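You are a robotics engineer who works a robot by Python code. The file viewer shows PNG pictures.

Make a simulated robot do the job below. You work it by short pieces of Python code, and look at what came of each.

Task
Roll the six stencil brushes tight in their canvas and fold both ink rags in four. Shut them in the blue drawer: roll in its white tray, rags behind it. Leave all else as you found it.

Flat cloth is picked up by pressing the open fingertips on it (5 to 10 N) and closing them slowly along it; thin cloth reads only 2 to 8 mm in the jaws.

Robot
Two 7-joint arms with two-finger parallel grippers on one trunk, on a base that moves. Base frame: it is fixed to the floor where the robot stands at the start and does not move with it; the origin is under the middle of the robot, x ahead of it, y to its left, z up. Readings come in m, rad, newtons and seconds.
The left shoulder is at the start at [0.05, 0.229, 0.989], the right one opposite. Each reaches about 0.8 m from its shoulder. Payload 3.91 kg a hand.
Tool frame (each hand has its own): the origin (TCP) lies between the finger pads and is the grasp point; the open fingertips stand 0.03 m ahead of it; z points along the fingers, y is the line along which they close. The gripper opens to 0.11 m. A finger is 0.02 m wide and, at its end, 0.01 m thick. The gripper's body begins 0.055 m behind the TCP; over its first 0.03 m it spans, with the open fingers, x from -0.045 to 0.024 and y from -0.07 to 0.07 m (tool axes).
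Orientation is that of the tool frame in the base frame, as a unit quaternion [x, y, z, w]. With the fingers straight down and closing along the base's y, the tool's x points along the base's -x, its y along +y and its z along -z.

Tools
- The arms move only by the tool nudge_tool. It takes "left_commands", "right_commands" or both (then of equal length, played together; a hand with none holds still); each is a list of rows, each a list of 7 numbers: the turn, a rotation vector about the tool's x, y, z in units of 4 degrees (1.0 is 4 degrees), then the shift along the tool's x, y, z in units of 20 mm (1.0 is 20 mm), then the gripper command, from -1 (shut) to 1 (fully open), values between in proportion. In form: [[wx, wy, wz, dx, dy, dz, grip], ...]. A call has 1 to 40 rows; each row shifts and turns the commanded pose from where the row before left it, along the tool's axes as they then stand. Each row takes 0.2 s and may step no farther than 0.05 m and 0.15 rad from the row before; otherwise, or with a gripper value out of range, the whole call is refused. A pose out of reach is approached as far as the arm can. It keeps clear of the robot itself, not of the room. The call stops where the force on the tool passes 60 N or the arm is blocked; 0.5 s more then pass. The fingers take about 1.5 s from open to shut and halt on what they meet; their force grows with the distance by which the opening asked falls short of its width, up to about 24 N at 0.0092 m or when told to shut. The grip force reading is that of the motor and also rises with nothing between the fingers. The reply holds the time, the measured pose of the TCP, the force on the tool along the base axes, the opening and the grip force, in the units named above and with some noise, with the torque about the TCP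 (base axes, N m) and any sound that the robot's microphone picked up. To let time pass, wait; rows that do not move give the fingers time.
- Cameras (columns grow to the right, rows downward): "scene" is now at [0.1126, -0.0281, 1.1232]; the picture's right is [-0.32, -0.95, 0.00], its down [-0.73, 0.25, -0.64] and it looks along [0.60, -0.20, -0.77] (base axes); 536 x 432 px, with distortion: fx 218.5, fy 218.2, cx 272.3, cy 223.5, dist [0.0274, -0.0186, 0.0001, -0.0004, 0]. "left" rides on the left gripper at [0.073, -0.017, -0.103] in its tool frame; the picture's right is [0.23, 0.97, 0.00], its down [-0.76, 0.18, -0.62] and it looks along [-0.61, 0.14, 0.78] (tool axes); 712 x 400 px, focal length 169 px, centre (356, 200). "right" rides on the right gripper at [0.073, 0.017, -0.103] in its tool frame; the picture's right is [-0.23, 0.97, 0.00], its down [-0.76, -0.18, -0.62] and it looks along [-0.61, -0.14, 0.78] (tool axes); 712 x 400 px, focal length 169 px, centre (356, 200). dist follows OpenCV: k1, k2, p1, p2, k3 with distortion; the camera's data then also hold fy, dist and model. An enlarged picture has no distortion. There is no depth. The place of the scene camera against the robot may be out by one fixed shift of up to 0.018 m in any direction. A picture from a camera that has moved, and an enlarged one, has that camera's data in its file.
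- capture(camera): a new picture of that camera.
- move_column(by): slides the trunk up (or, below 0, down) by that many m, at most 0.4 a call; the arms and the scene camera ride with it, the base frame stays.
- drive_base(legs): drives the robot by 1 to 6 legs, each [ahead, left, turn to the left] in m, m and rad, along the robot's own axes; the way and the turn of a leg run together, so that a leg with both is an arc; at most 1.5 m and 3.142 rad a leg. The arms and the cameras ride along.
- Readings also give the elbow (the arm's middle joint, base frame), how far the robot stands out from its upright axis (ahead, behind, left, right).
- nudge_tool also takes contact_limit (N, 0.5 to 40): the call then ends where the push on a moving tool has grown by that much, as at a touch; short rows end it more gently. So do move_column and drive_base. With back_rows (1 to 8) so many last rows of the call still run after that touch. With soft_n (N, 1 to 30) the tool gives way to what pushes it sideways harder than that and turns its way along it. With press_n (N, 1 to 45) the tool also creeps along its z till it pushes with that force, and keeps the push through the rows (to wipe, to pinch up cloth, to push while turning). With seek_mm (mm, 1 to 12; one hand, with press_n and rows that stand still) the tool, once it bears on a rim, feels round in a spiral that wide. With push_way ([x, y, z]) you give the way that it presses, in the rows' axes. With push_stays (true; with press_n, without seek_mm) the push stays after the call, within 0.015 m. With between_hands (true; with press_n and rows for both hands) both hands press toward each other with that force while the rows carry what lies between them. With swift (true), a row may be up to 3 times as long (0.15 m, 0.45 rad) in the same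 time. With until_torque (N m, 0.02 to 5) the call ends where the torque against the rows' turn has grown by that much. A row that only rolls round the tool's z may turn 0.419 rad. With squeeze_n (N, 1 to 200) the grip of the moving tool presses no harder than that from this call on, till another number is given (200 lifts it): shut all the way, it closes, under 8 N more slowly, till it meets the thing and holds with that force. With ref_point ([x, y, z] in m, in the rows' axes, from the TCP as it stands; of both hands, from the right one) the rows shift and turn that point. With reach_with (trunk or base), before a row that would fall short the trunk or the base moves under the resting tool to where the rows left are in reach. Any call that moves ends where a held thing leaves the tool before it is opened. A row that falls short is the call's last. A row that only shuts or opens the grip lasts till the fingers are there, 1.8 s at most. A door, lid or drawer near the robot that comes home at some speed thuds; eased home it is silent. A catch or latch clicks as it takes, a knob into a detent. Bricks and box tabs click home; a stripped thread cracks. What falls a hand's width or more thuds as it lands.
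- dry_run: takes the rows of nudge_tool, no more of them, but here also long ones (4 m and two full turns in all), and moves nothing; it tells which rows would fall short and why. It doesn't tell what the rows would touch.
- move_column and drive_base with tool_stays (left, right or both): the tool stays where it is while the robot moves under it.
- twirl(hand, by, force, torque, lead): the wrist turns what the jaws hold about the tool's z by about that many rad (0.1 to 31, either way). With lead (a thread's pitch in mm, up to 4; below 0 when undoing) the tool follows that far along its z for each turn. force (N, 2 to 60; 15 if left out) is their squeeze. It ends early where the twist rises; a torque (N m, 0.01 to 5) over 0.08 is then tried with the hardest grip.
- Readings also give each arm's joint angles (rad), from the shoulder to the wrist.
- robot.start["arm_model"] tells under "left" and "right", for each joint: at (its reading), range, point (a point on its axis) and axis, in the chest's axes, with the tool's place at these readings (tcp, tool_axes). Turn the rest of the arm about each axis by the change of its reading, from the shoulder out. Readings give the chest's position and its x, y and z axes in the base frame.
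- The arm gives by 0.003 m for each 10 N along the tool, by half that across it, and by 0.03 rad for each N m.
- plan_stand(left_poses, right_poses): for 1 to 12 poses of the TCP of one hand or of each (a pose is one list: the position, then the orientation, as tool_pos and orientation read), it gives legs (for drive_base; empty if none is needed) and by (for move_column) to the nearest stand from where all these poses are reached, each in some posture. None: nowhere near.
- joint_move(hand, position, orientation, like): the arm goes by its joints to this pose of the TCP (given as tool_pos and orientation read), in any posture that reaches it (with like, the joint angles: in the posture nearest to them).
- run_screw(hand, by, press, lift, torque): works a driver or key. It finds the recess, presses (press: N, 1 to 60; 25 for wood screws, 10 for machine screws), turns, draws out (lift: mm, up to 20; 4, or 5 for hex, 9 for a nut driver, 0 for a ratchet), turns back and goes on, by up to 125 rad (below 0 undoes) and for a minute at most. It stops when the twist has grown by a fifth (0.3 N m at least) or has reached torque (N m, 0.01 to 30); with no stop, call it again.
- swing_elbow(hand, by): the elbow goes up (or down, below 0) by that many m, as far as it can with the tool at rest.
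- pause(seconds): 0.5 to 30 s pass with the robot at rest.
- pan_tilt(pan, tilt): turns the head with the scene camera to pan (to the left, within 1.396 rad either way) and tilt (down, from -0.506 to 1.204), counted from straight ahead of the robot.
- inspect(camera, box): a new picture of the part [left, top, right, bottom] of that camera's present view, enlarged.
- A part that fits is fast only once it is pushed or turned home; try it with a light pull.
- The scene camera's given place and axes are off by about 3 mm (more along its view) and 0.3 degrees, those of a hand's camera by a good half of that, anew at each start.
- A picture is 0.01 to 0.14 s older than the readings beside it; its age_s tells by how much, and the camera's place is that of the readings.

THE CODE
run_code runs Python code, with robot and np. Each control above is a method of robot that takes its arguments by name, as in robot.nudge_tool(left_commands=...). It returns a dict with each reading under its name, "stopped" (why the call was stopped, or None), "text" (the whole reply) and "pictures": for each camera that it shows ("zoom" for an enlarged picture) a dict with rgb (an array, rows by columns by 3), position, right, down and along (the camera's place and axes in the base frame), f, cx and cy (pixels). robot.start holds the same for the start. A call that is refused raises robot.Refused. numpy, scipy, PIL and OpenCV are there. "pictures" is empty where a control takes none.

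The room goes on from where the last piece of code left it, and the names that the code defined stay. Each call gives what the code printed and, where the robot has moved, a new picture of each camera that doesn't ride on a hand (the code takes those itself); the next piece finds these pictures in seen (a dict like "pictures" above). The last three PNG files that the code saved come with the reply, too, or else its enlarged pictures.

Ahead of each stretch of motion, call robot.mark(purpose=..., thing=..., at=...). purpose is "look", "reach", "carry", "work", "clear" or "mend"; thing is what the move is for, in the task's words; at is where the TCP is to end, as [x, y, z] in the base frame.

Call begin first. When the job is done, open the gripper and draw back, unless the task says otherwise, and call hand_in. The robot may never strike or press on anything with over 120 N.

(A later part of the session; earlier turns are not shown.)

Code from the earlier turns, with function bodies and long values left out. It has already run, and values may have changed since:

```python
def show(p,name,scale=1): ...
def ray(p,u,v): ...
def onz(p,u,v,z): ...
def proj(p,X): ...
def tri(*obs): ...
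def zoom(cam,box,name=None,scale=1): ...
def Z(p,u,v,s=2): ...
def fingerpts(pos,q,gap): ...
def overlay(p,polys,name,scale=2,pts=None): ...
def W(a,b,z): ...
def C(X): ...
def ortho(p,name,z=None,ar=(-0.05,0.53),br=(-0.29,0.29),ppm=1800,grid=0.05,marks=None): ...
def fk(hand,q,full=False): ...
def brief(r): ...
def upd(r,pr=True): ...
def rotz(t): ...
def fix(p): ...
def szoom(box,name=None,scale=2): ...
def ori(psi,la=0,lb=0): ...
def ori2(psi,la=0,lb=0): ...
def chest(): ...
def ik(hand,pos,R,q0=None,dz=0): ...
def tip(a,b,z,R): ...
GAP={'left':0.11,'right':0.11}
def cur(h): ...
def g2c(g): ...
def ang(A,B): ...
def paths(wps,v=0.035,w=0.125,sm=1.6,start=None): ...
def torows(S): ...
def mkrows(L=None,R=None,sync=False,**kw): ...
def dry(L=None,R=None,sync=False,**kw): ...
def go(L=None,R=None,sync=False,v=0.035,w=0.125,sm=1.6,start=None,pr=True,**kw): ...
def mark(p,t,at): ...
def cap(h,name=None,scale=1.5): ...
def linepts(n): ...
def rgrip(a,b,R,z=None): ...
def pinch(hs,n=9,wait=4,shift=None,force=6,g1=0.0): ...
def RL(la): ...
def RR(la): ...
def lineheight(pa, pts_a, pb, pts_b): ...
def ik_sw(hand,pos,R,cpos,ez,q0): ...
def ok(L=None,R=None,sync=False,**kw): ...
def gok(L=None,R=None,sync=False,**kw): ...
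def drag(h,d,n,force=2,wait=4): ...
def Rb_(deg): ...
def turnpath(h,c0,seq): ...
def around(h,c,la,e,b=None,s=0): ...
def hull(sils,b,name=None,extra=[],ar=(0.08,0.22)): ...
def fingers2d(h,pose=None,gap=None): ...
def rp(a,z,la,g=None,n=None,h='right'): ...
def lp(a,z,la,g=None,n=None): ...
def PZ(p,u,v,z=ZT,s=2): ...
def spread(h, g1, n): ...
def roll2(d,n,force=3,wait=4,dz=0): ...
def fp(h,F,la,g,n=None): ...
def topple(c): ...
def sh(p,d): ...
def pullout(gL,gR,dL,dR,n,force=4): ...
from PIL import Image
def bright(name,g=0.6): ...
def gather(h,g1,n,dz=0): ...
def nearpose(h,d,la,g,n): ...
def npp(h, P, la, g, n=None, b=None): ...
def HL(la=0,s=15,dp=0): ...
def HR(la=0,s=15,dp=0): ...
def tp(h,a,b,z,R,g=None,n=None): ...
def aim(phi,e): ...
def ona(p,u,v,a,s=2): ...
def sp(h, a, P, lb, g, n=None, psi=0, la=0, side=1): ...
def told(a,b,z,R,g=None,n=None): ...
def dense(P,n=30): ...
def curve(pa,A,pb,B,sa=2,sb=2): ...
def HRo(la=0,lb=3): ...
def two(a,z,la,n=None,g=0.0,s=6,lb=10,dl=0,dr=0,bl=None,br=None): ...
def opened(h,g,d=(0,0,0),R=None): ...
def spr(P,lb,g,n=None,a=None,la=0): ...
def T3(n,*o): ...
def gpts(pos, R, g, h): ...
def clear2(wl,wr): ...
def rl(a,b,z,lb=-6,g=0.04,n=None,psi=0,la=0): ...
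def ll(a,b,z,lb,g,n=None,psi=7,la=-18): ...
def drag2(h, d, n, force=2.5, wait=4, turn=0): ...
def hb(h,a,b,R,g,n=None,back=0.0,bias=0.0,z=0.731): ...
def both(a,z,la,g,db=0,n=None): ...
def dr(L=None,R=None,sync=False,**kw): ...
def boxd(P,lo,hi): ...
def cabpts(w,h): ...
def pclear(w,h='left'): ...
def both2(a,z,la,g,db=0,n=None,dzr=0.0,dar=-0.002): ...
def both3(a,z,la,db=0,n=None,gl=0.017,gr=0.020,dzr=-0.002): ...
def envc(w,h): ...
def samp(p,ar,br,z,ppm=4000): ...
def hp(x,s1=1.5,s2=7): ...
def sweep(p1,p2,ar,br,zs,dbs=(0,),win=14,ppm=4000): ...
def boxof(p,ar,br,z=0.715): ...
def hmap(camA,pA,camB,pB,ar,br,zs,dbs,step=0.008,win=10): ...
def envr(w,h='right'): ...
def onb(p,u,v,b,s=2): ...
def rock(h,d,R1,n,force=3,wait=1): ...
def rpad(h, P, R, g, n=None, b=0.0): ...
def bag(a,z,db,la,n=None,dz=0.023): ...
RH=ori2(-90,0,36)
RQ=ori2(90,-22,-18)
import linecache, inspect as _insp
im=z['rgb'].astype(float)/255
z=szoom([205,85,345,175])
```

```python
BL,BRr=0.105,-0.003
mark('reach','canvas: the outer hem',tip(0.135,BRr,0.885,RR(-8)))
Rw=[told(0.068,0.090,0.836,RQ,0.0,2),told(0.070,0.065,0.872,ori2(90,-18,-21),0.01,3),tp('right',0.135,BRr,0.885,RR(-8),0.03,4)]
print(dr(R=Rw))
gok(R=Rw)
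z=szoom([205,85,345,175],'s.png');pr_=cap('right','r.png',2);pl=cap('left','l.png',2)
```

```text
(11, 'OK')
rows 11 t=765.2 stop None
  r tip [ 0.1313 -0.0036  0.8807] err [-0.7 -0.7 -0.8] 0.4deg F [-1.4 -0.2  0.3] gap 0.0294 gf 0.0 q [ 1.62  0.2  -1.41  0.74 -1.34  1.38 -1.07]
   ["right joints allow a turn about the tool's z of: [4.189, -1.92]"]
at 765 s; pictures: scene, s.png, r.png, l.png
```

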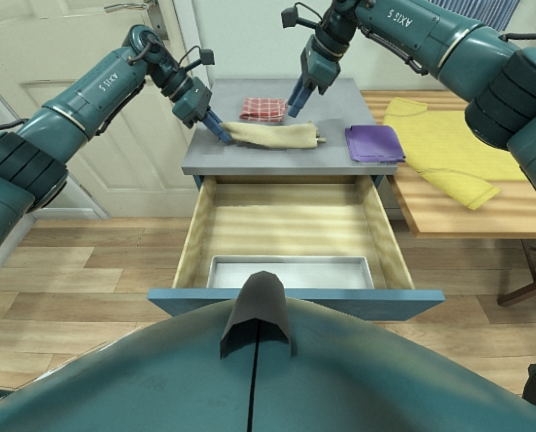

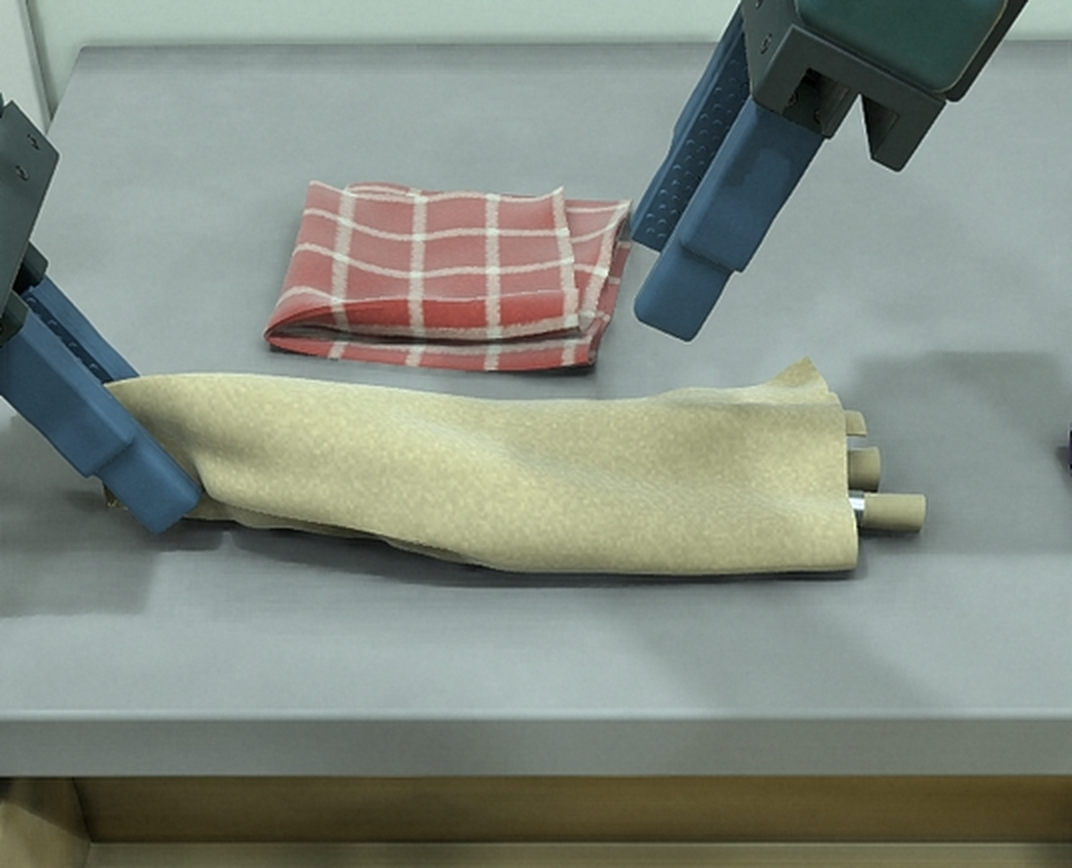

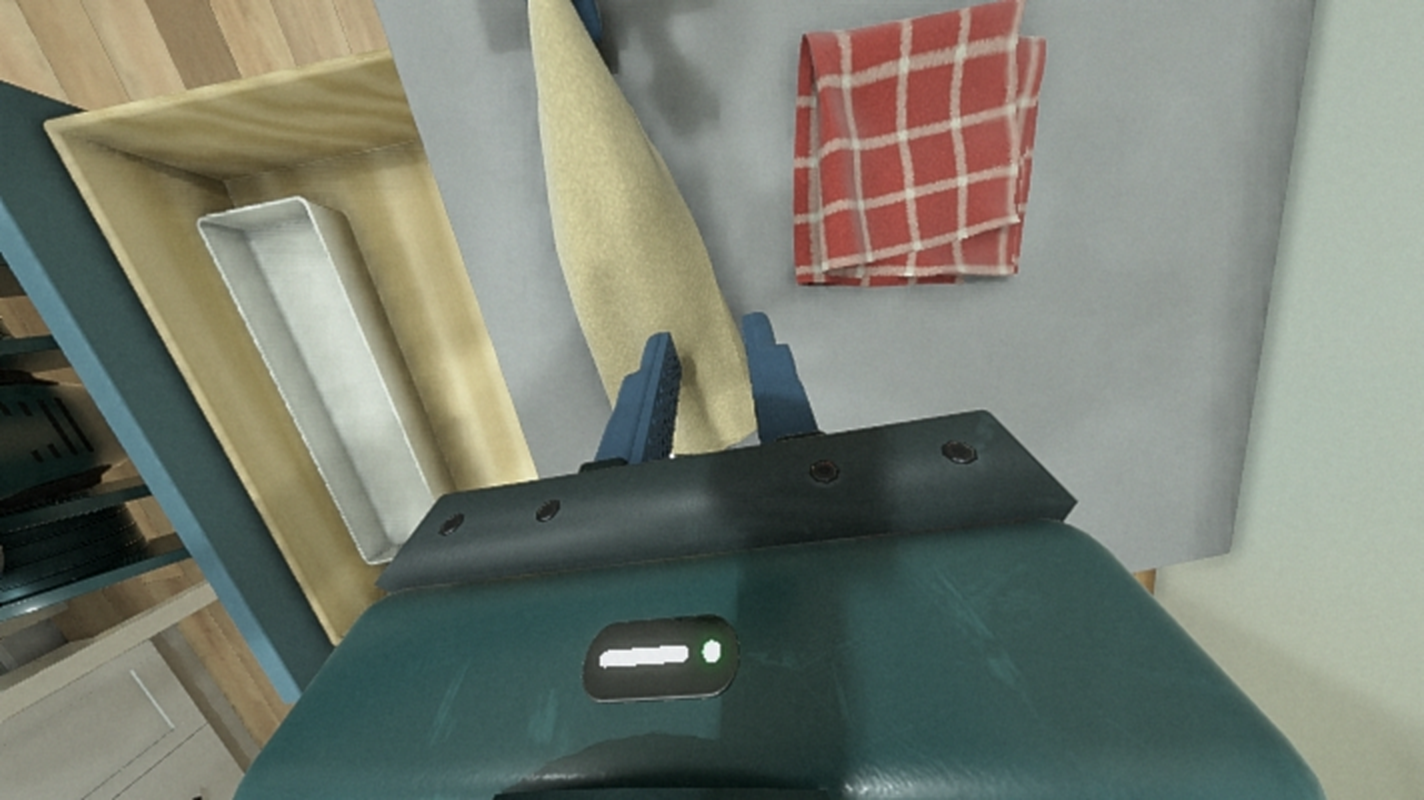

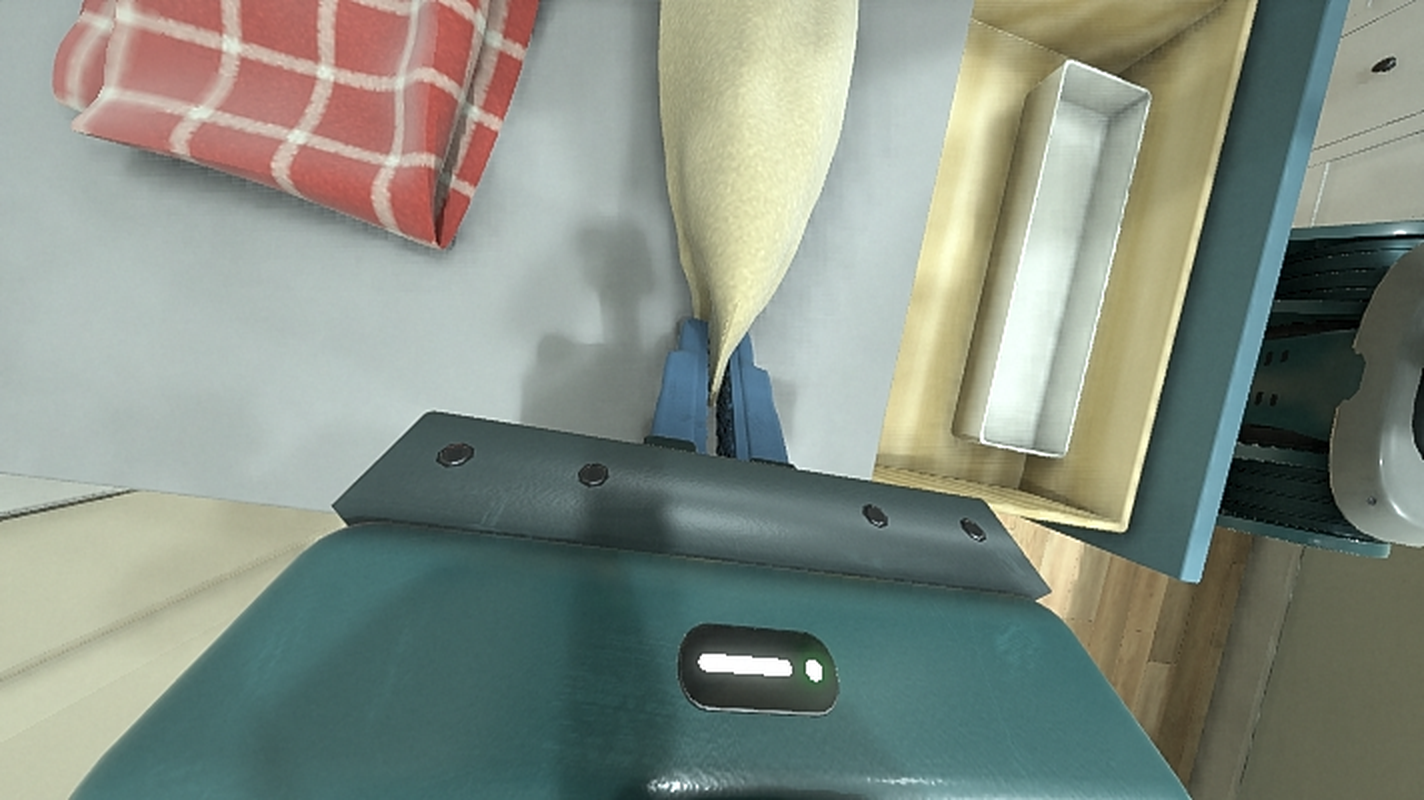

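```python
z1=szoom([225,125,295,160],'s.png');bright('s.png',0.7)
ortho(pr_,'o.png',z=0.83,ar=(-0.02,0.26),br=(-0.13,0.2),ppm=3000,grid=0.02)
zr=zoom('right',[290,90,420,240],'r.png',1.5)
for n,(u,v) in {'rear1':(655,150),'rear2':(705,250),'rear3':(735,320),'rear4':(756,420),'front1':(545,160),'front2':(560,270),'front3':(605,390),'rag':(797,283),'rag2':(797,150)}.items():
    print(n,[PZ(pr_,u,v,zz).round(3).tolist() for zz in (0.822,0.83,0.84)])
```

```text
rear1 [[0.124, 0.104, 0.822], [0.124, 0.1, 0.83], [0.124, 0.095, 0.84]]
rear2 [[0.14, 0.048, 0.822], [0.139, 0.047, 0.83], [0.139, 0.045, 0.84]]
rear3 [[0.149, 0.006, 0.822], [0.148, 0.006, 0.83], [0.147, 0.006, 0.84]]
rear4 [[0.15, -0.059, 0.822], [0.149, -0.057, 0.83], [0.148, -0.054, 0.84]]
front1 [[0.064, 0.111, 0.822], [0.066, 0.107, 0.83], [0.069, 0.102, 0.84]]
front2 [[0.055, 0.055, 0.822], [0.057, 0.053, 0.83], [0.061, 0.051, 0.84]]
front3 [[0.06, -0.019, 0.822], [0.063, -0.018, 0.83], [0.066, -0.017, 0.84]]
rag [[0.19, 0.019, 0.822], [0.187, 0.019, 0.83], [0.184, 0.018, 0.84]]
rag2 [[0.201, 0.089, 0.822], [0.198, 0.085, 0.83], [0.195, 0.081, 0.84]]
at 765 s; pictures: s.png, o.png, r.png
```

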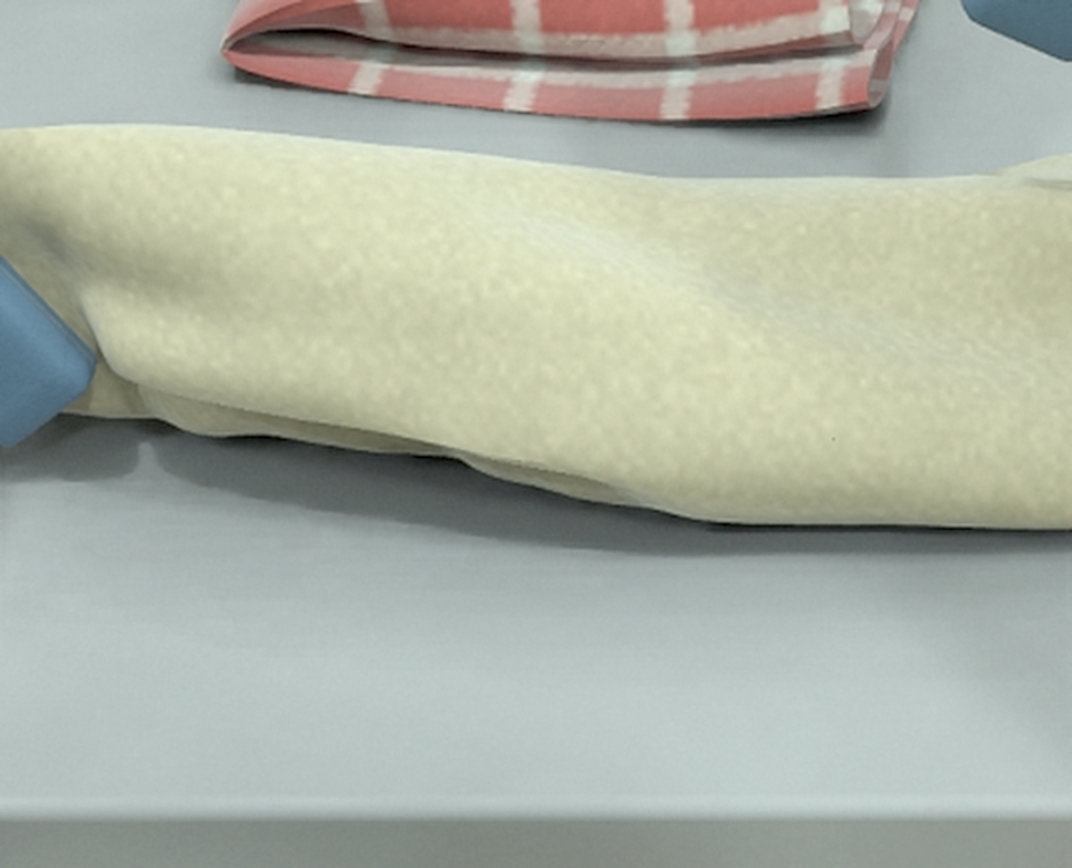

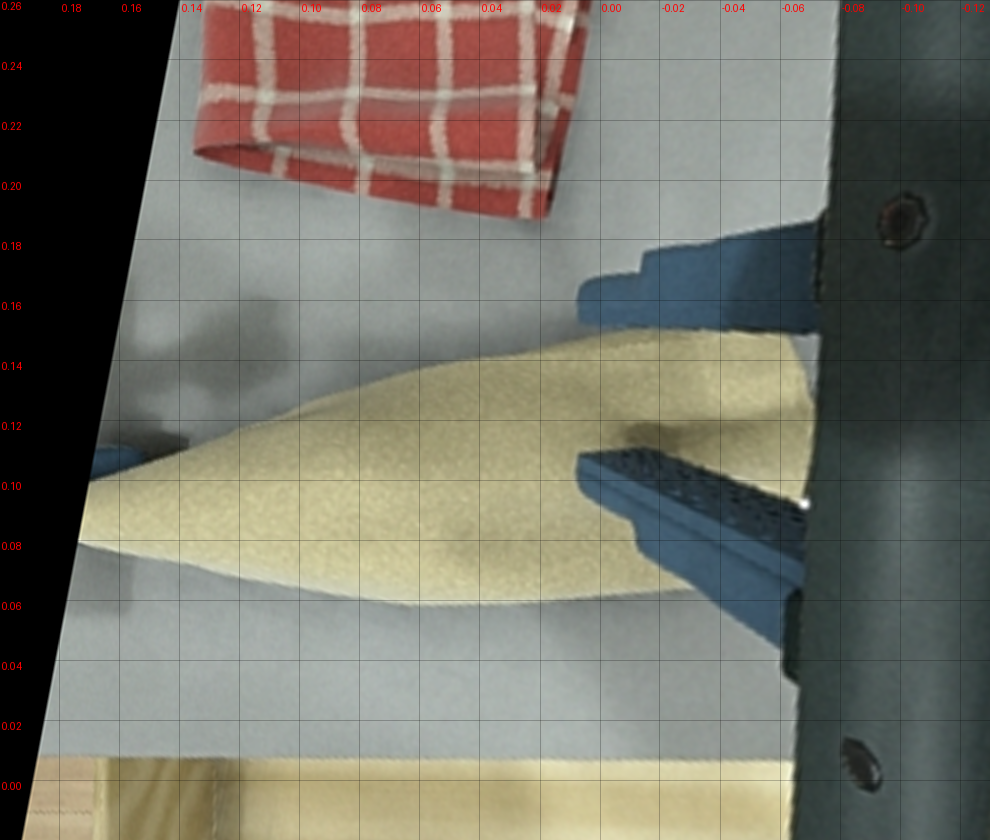

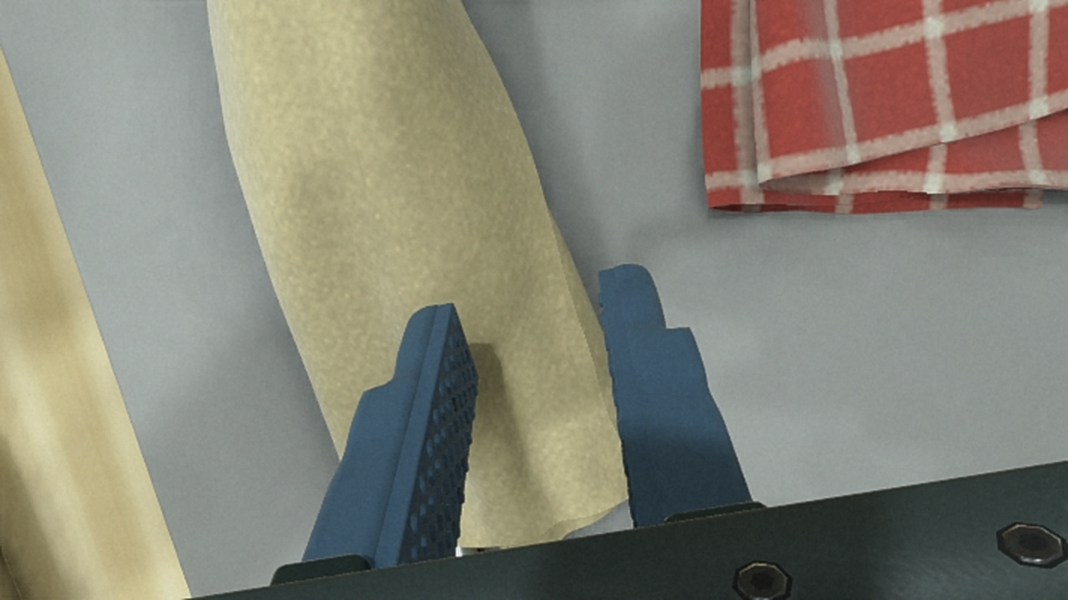

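```python
R18=RR(-18)
mark('reach','canvas: behind the slack roll',tip(0.165,-0.02,0.829,R18))
Rw=[told(0.160,-0.015,0.868,RR(-16),0.004,3),told(0.166,-0.02,0.845,R18,0.0,2),told(0.166,-0.02,0.829,R18,0.0,2)]
print(dr(R=Rw));gok(R=Rw)
z=szoom([205,85,345,175],'s0.png')
mark('carry','canvas: slide the slack roll to the front for room',tip(0.113,-0.02,0.829,R18))
Rw=[told(0.160,-0.02,0.829,R18,0.0,1),told(0.113,-0.02,0.829,RR(-12),0.0,8)]
Lw=[told(0.099,0.147,0.834,RH,0.0,1),told(0.058,0.147,0.834,RH,0.0,8)]
gok(L=Lw,R=Rw,sync=True,sm=1)
z=szoom([205,85,345,175],'s.png');pr_=cap('right','r.png',2)
```

```text
(9, 'OK')
rows 9 t=767.3 stop None
  r tip [ 0.1662 -0.0201  0.8295] err [ 0.3 -0.   0.5] 0.3deg F [-1.  -0.3  0.6] gap 0.0000 gf 0.1 q [ 1.53  0.25 -1.44  0.79 -1.44  1.16 -1.15]
   ["right joints allow a turn about the tool's z of: [4.189, -1.745]"]
rows 10 t=769.7 stop None
  l tip [0.0583 0.1466 0.8345] err [ 0.3 -0.5  0.5] 0.3deg F [ 0.1 -0.6  0.2] gap 0.0063 gf 24.3 q [ 1.27  0.52 -1.    1.18 -1.45  1.5  -0.98]
  r tip [ 0.1127 -0.0198  0.8284] err [-0.3  0.3 -0.6] 0.3deg F [-0.9 -0.2  0.4] gap 0.0000 gf 0.0 q [ 1.53  0.38 -1.46  1.07 -1.43  1.21 -0.96]
   ["left joints allow a turn about the tool's z of: [1.92, -4.014]", "right joints allow a turn about the tool's z of: [4.014, -1.92]"]
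at 770 s; pictures: scene, s0.png, s.png, r.png
```

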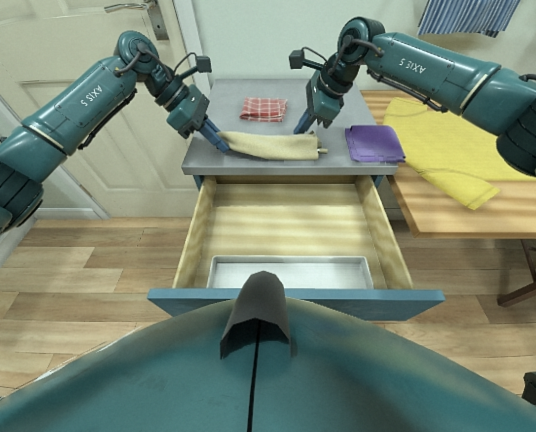

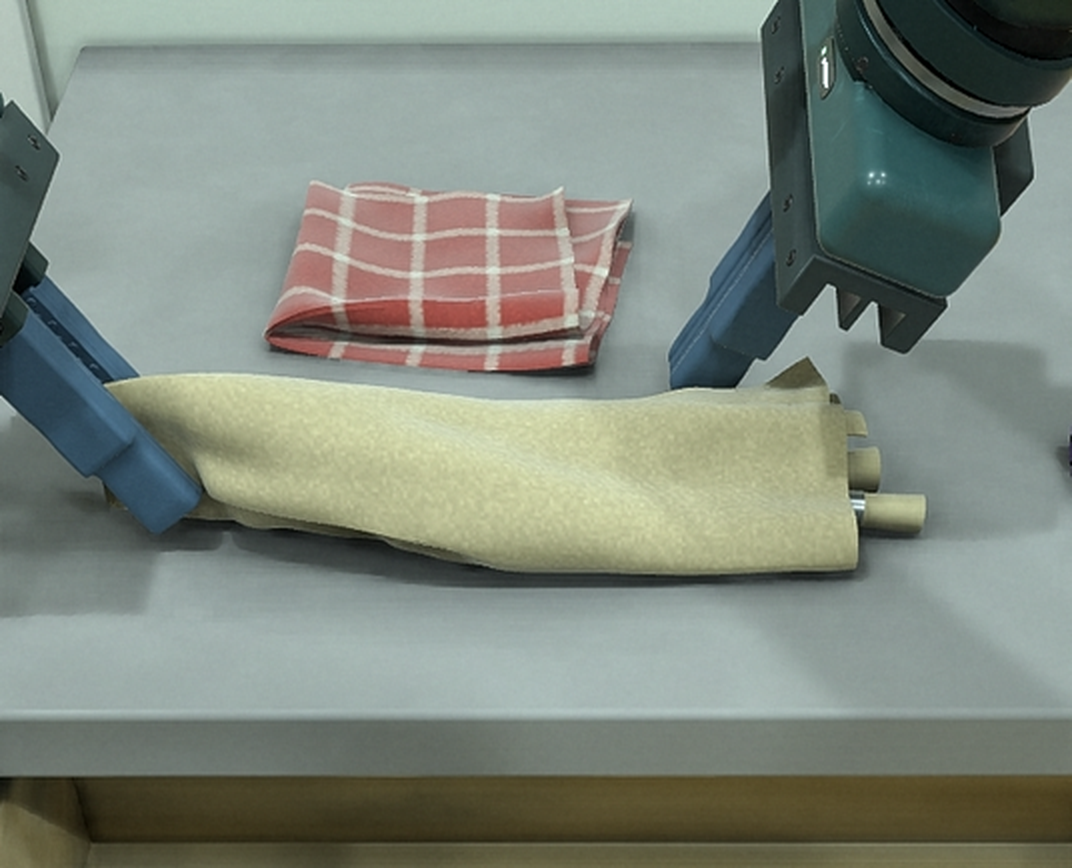

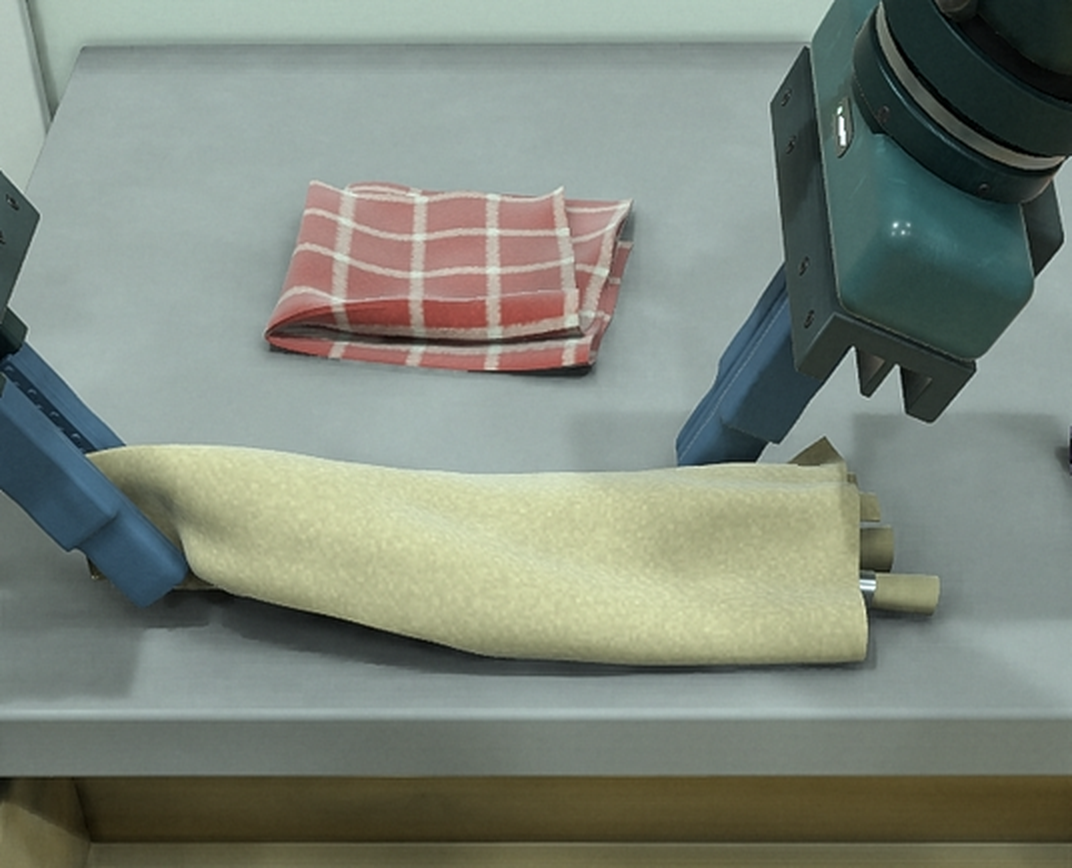

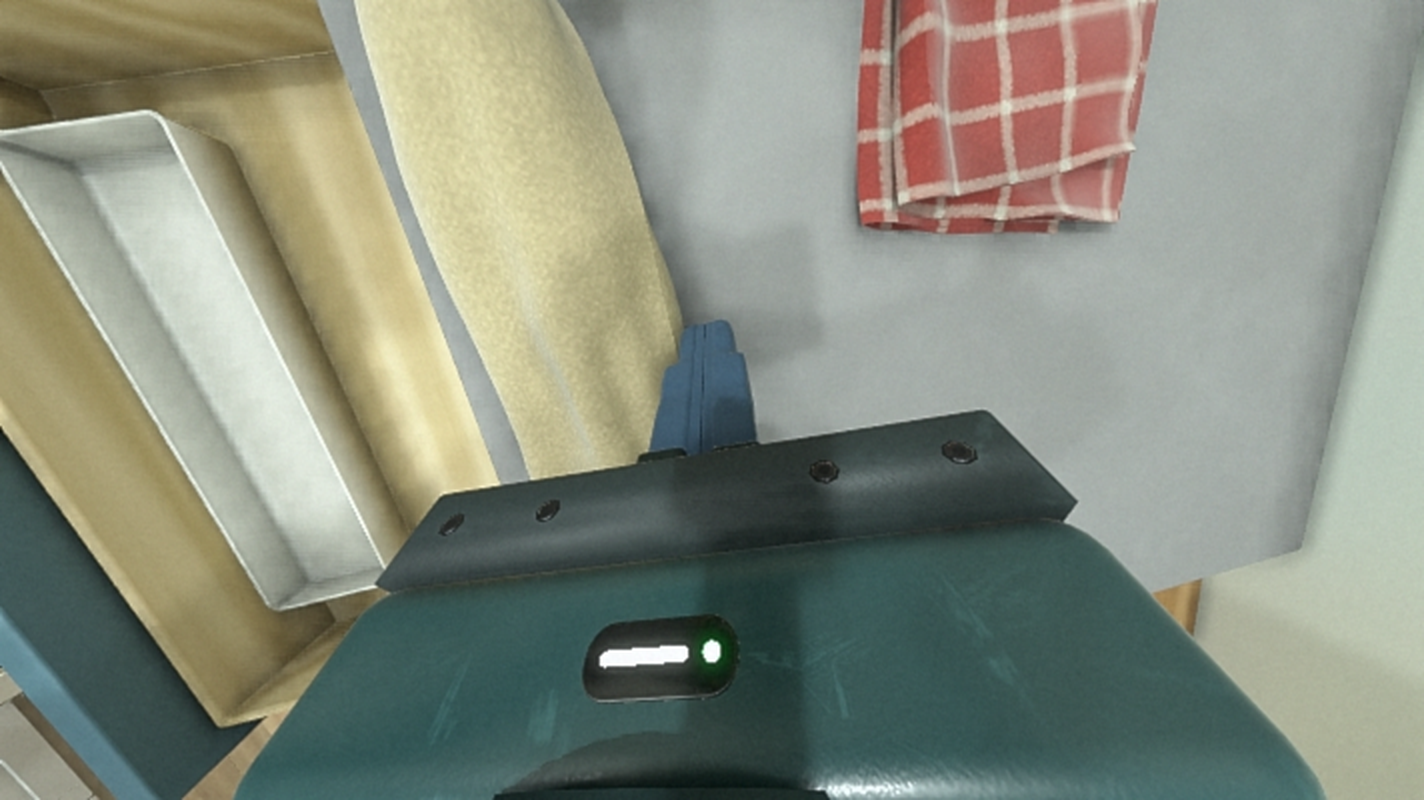

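```python
for n,(u,v,zz) in {'green end':(938,595,0.8295),'other':(893,548,0.83),'edge front':(866,640,0.83),'edge mid':(860,560,0.84),'tab':(878,505,0.835),'front':(700,662,0.826)}.items():
    print(n,PZ(z,u,v,zz).round(4))
R35=ori2(90,-3,-33)
mark('reach','brush heads sticking out of the canvas',tip(0.055,-0.108,0.830,R35))
Rw=[told(0.128,-0.05,0.838,RR(-12),0.0,2),told(0.118,-0.108,0.852,ori2(90,-8,-28),0.01,3),told(0.066,-0.114,0.845,R35,0.016,3),told(0.055,-0.111,0.8305,R35,0.016,3)]
print(dr(R=Rw),envr(Rw[-1][:3]));gok(R=Rw)
z=szoom([285,115,360,175],'s.png');zr=zoom('right',[280,40,440,220],'r.png',1.5)
```

```text
green end [ 0.0464 -0.0932  0.8295]
other [ 0.0703 -0.0824  0.83  ]
edge front [ 0.0233 -0.0681  0.83  ]
edge mid [ 0.049  -0.0678  0.84  ]
tab [ 0.0862 -0.0788  0.835 ]
front [ 0.018  -0.0183  0.826 ]
(13, 'OK') [0.273, 0.269, 0.1, 0.314, 0.109, 0.0]
rows 13 t=772.6 stop None
  r tip [ 0.0558 -0.1113  0.8305] err [ 0.8 -0.4 -0. ] 0.3deg F [-1.5 -0.5  0.5] gap 0.0141 gf 0.1 q [ 1.46  0.7  -1.38  1.26 -1.22  1.32 -1.08]
   ["right joints allow a turn about the tool's z of: [4.189, -1.92]"]
at 773 s; pictures: scene, s.png, r.png
```

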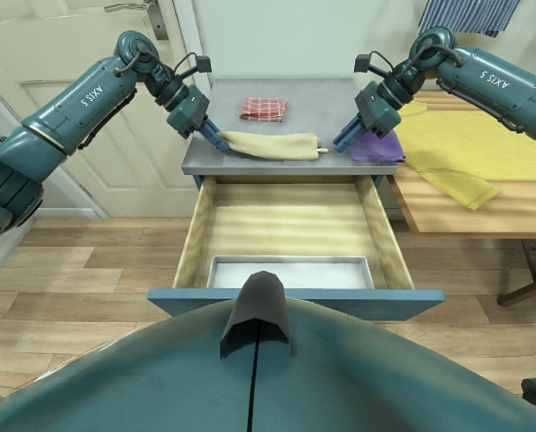

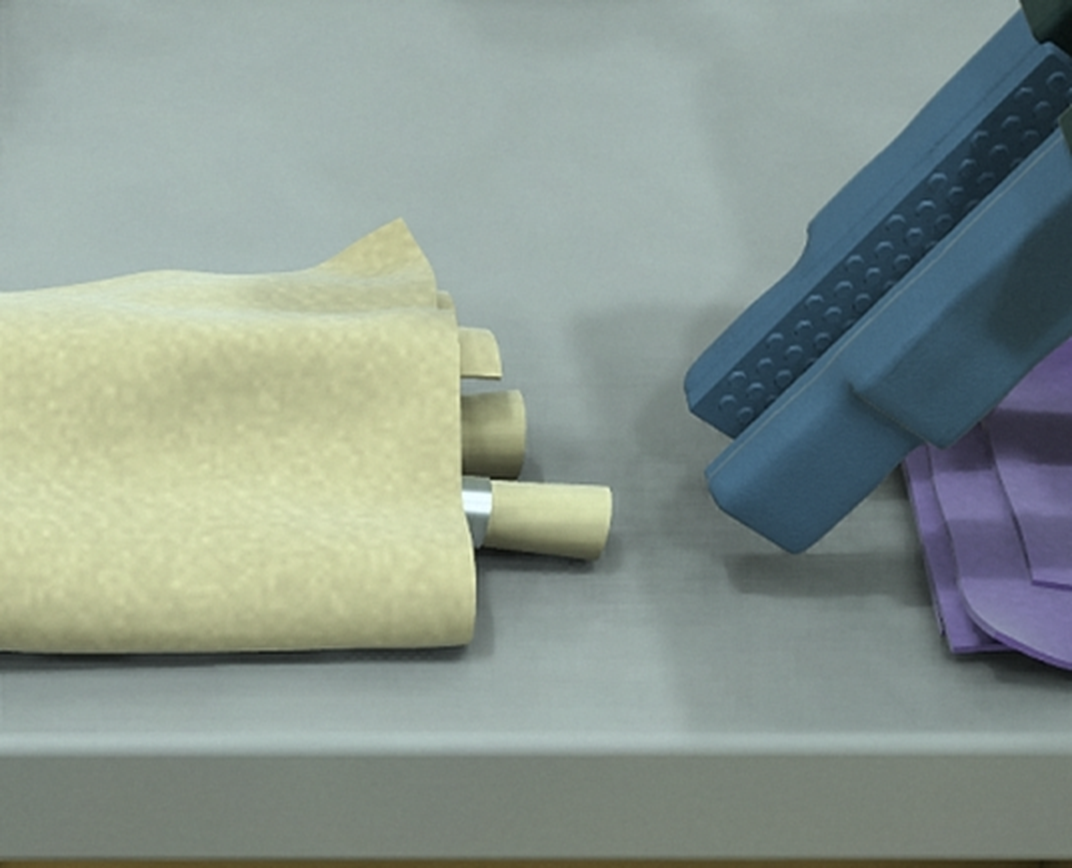

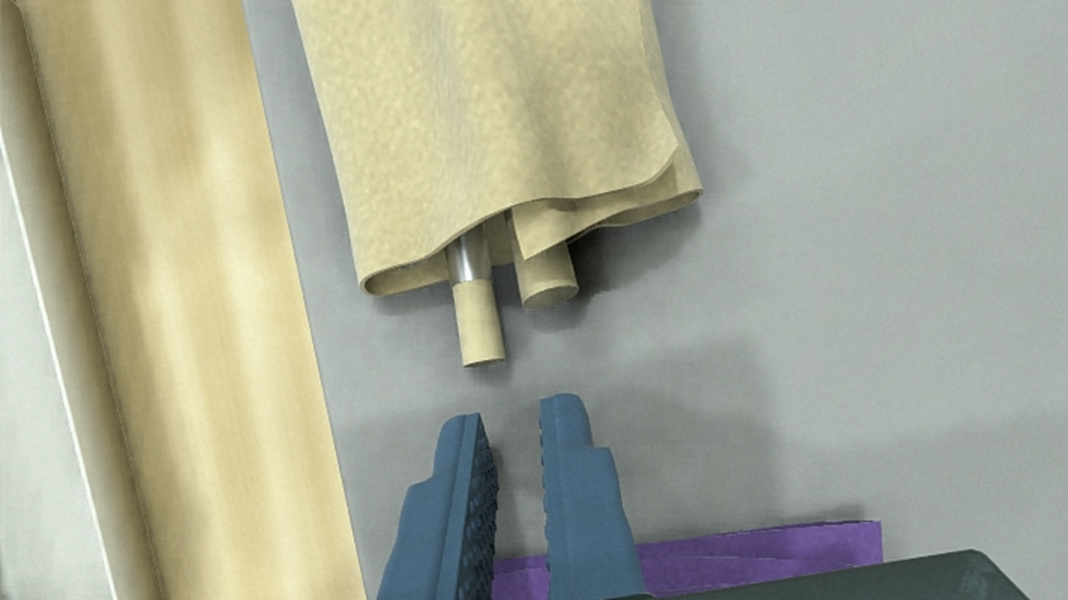

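```python
for n,(u,v,zz) in {'green end top':(483,359,0.834),'green ferrule':(470,280,0.834),'other end top':(550,287,0.836),'other end bottom':(550,308,0.823),'front fold':(365,288,0.829),'bottom edge':(420,287,0.822),'rear fold':(701,192,0.83),'inner corner':(525,258,0.84),'outer corner':(677,145,0.85),'top edge':(480,220,0.845),'near tip':(465,413,0.835),'far tip':(563,393,0.835)}.items():
    print(n,PZ(zr,u,v,zz,1.5).round(4))
print(C(zr['position']))
T3('outer corner',Z(z,401,218),Z(zr,677,145,1.5));T3('inner corner',Z(z,500,379),Z(zr,525,258,1.5));T3('green end',Z(z,611,500),Z(zr,483,359,1.5));T3('near tip',Z(z,708,475),Z(zr,450,418,1.5))
```

```text
green end top [ 0.0502 -0.0884  0.834 ]
green ferrule [ 0.0508 -0.0684  0.834 ]
other end top [ 0.0704 -0.0751  0.836 ]
other end bottom [ 0.0699 -0.0763  0.823 ]
front fold [ 0.0221 -0.0625  0.829 ]
bottom edge [ 0.0355 -0.0628  0.822 ]
rear fold [ 0.1121 -0.0585  0.83  ]
inner corner [ 0.0655 -0.0684  0.84  ]
outer corner [ 0.1024 -0.0562  0.85  ]
top edge [ 0.0568 -0.0596  0.845 ]
near tip [ 0.043  -0.1011  0.835 ]
far tip [ 0.0688 -0.1012  0.835 ]
[ 0.0646 -0.1228  0.9825]
outer corner [ 0.1003 -0.0599  0.8532] [0.0021, 0.0021]
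inner corner [ 0.0645 -0.0729  0.8456] [0.0024, 0.0024]
green end [ 0.0491 -0.0908  0.8331] [0.0027, 0.0027]
near tip [ 0.0398 -0.1041  0.8434] [0.0014, 0.0014]
at 773 s; pictures: none, as the robot has not moved
```

```python
R47=ori2(90,-2,-46)
mark('mend','brushes: push the two heads back into the canvas',tip(0.060,-0.049,0.8325,R47))
Rw=[told(0.060,-0.099,0.8305,R35,0.011,2),told(0.060,-0.075,0.831,ori2(90,-2,-39),0.011,4),told(0.060,-0.049,0.8325,R47,0.011,5)]
print(dr(R=Rw));gok(R=Rw,sm=1)
z=szoom([285,115,360,175],'s.png');zr=zoom('right',[280,40,440,220],'r.png',1.5);z0=szoom([205,85,345,175],'s0.png')
```

```text
(13, 'OK')
rows 12 t=775.5 stop None
  r tip [ 0.0594 -0.0482  0.8326] err [-0.6  0.9  0.3] 0.6deg F [-1.2 -0.4  0.5] gap 0.0111 gf 0.2 q [ 1.36  0.61 -1.3   1.22 -1.1   1.22 -1.1 ]
   ["right joints allow a turn about the tool's z of: [4.712, -1.92]"]
at 776 s; pictures: scene, s.png, r.png, s0.png
```

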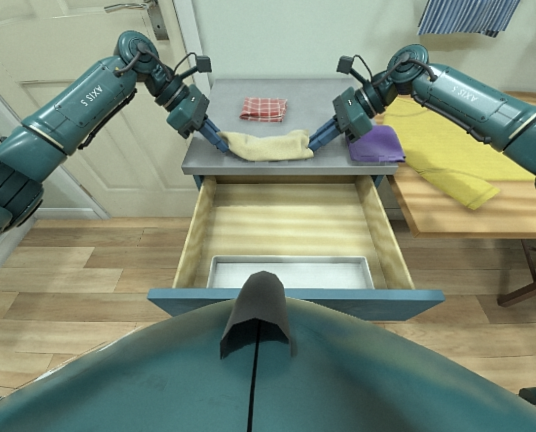

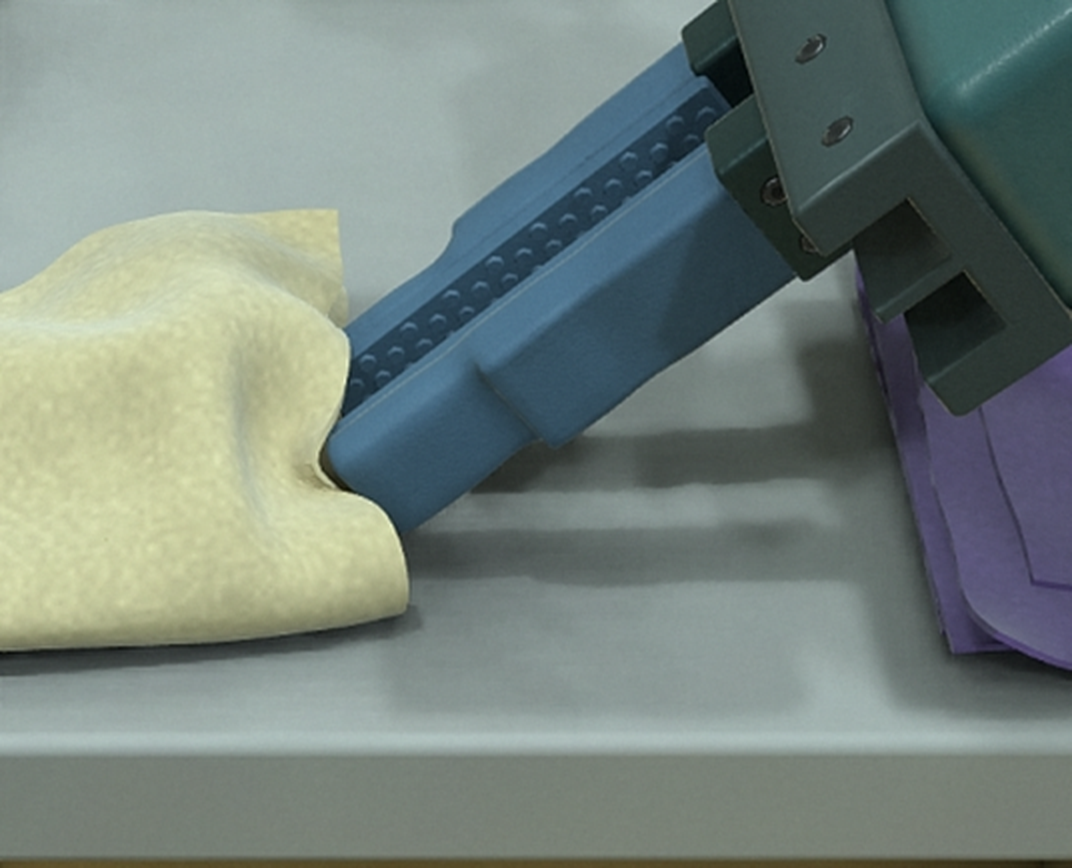

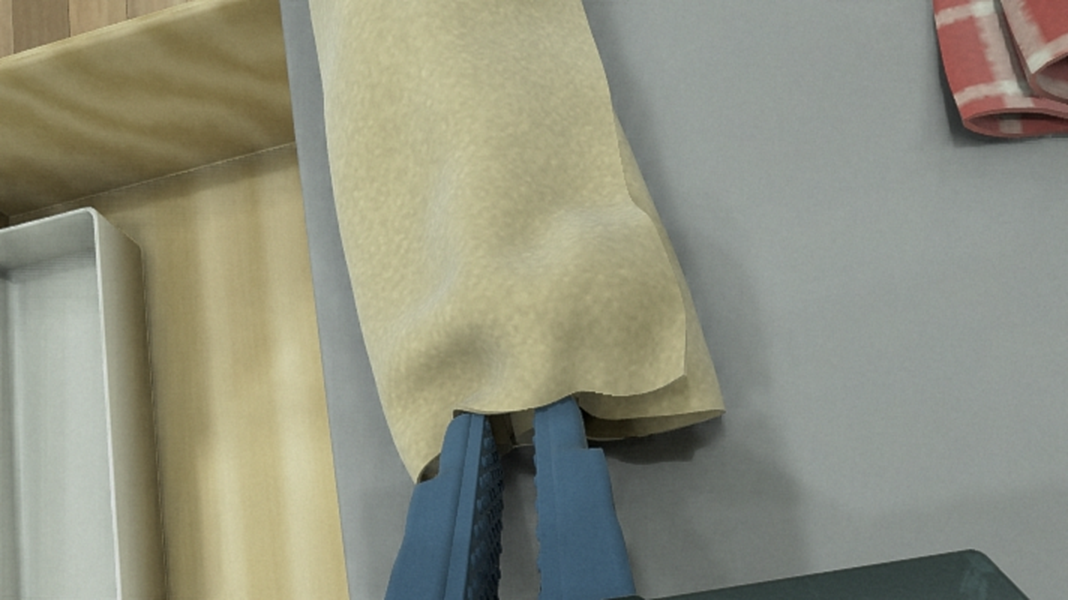

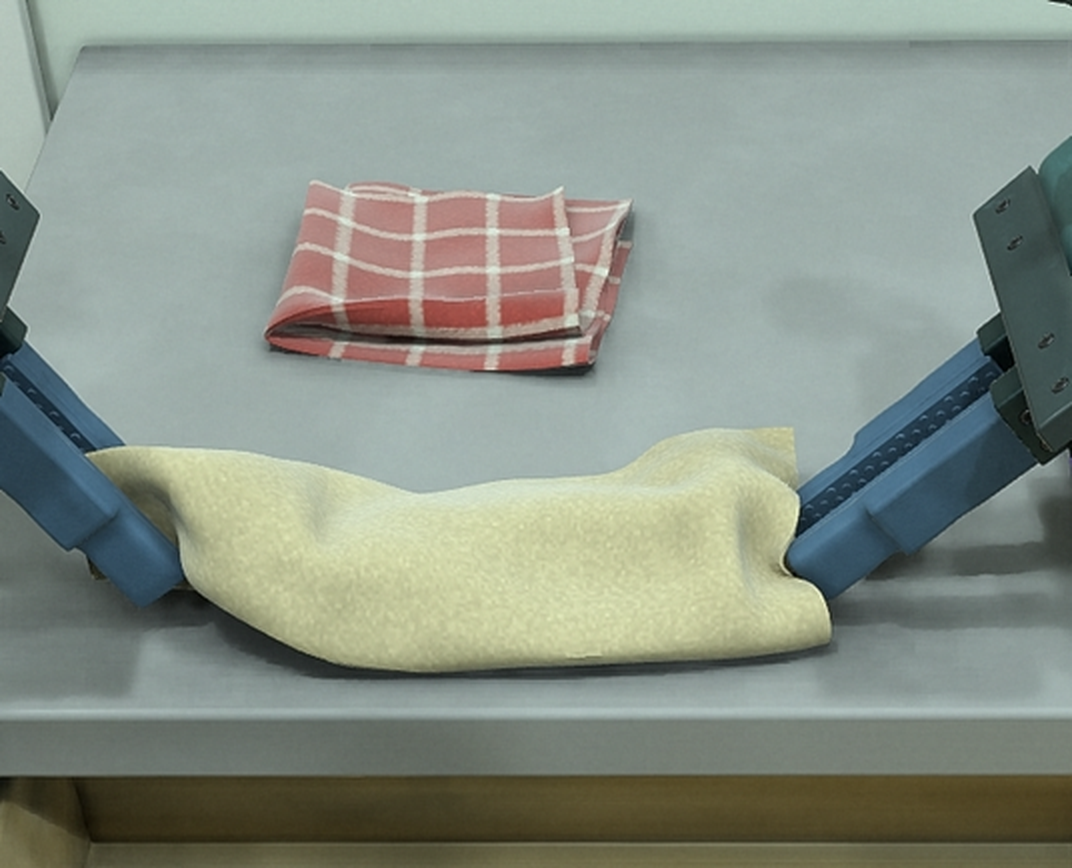

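```python
mark('clear','canvas: let go of both ends',tip(0.06,-0.085,0.85,R47))
Rw=[told(0.060,-0.075,0.834,R47,0.011,3),told(0.058,-0.090,0.858,ori2(90,-2,-40),0.010,3)]
Lw=[told(0.058,0.153,0.834,RH,0.0,3),told(0.058,0.153,0.834,RH,0.03,3)]
gok(L=Lw,R=Rw,sync=True,sm=1)
z=szoom([205,85,345,175],'s0.png');zr=zoom('right',[280,40,440,220],'r0.png',1.5)
BL,BRr=0.080,0.002
mark('reach','canvas: top of the slack roll',tip(0.04,0.04,0.885,RR(0)))
Rw=[told(0.055,-0.085,0.872,ori2(90,-2,-36),0.010,3),tp('right',0.046,-0.04,0.890,ori2(90,0,-28),0.010,3),tp('right',0.043,BRr,0.885,RR(0),0.010,3)]
Lw=[told(0.058,0.180,0.872,RH,0.05,3),tp('left',0.050,0.16,0.905,ori2(-90,0,30),0.03,3),tp('left',0.043,0.11,0.90,RL(0),0.015,3)]
print(clear2(Lw[-1],Rw[-1]))
gok(L=Lw,R=Rw,sync=True)
z=szoom([205,85,345,175],'s.png');pl=cap('left','l.png',2);pr_=cap('right','r.png',2)
```

```text
rows 7 t=777.5 stop None
  l tip [0.0581 0.1526 0.8342] err [ 0.  -0.3  0.1] 0.3deg F [ 0.3 -0.7  0. ] gap 0.0304 gf 0.0 q [ 1.26  0.53 -1.    1.19 -1.44  1.5  -1.  ]
  r tip [ 0.0579 -0.0902  0.8575] err [-0.3 -0.3 -0.6] 0.4deg F [-1.2 -0.1  0. ] gap 0.0111 gf 0.1 q [ 1.44  0.67 -1.31  1.23 -1.14  1.32 -1.08]
   ["left joints allow a turn about the tool's z of: [1.92, -4.014]", "right joints allow a turn about the tool's z of: [4.538, -1.92]"]
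(0.037, 0.037, 0.092)
rows 11 t=780.2 stop None
  l tip [0.043  0.1109 0.9   ] err [0.  0.7 0.1] 0.4deg F [-0.2 -0.3  0.3] gap 0.0162 gf 0.0 q [ 1.47  0.4  -1.08  1.21 -1.51  1.66 -0.76]
  r tip [0.0407 0.0021 0.8815] err [0.8 0.1 0. ] 0.3deg F [-1.1 -0.4  0.6] gap 0.0111 gf 0.1 q [ 1.64  0.4  -1.46  1.21 -1.26  1.41 -0.75]
   ["left joints allow a turn about the tool's z of: [2.094, -3.665]", "right joints allow a turn about the tool's z of: [4.189, -2.269]"]
at 780 s; pictures: scene, s.png, l.png, r.png
```

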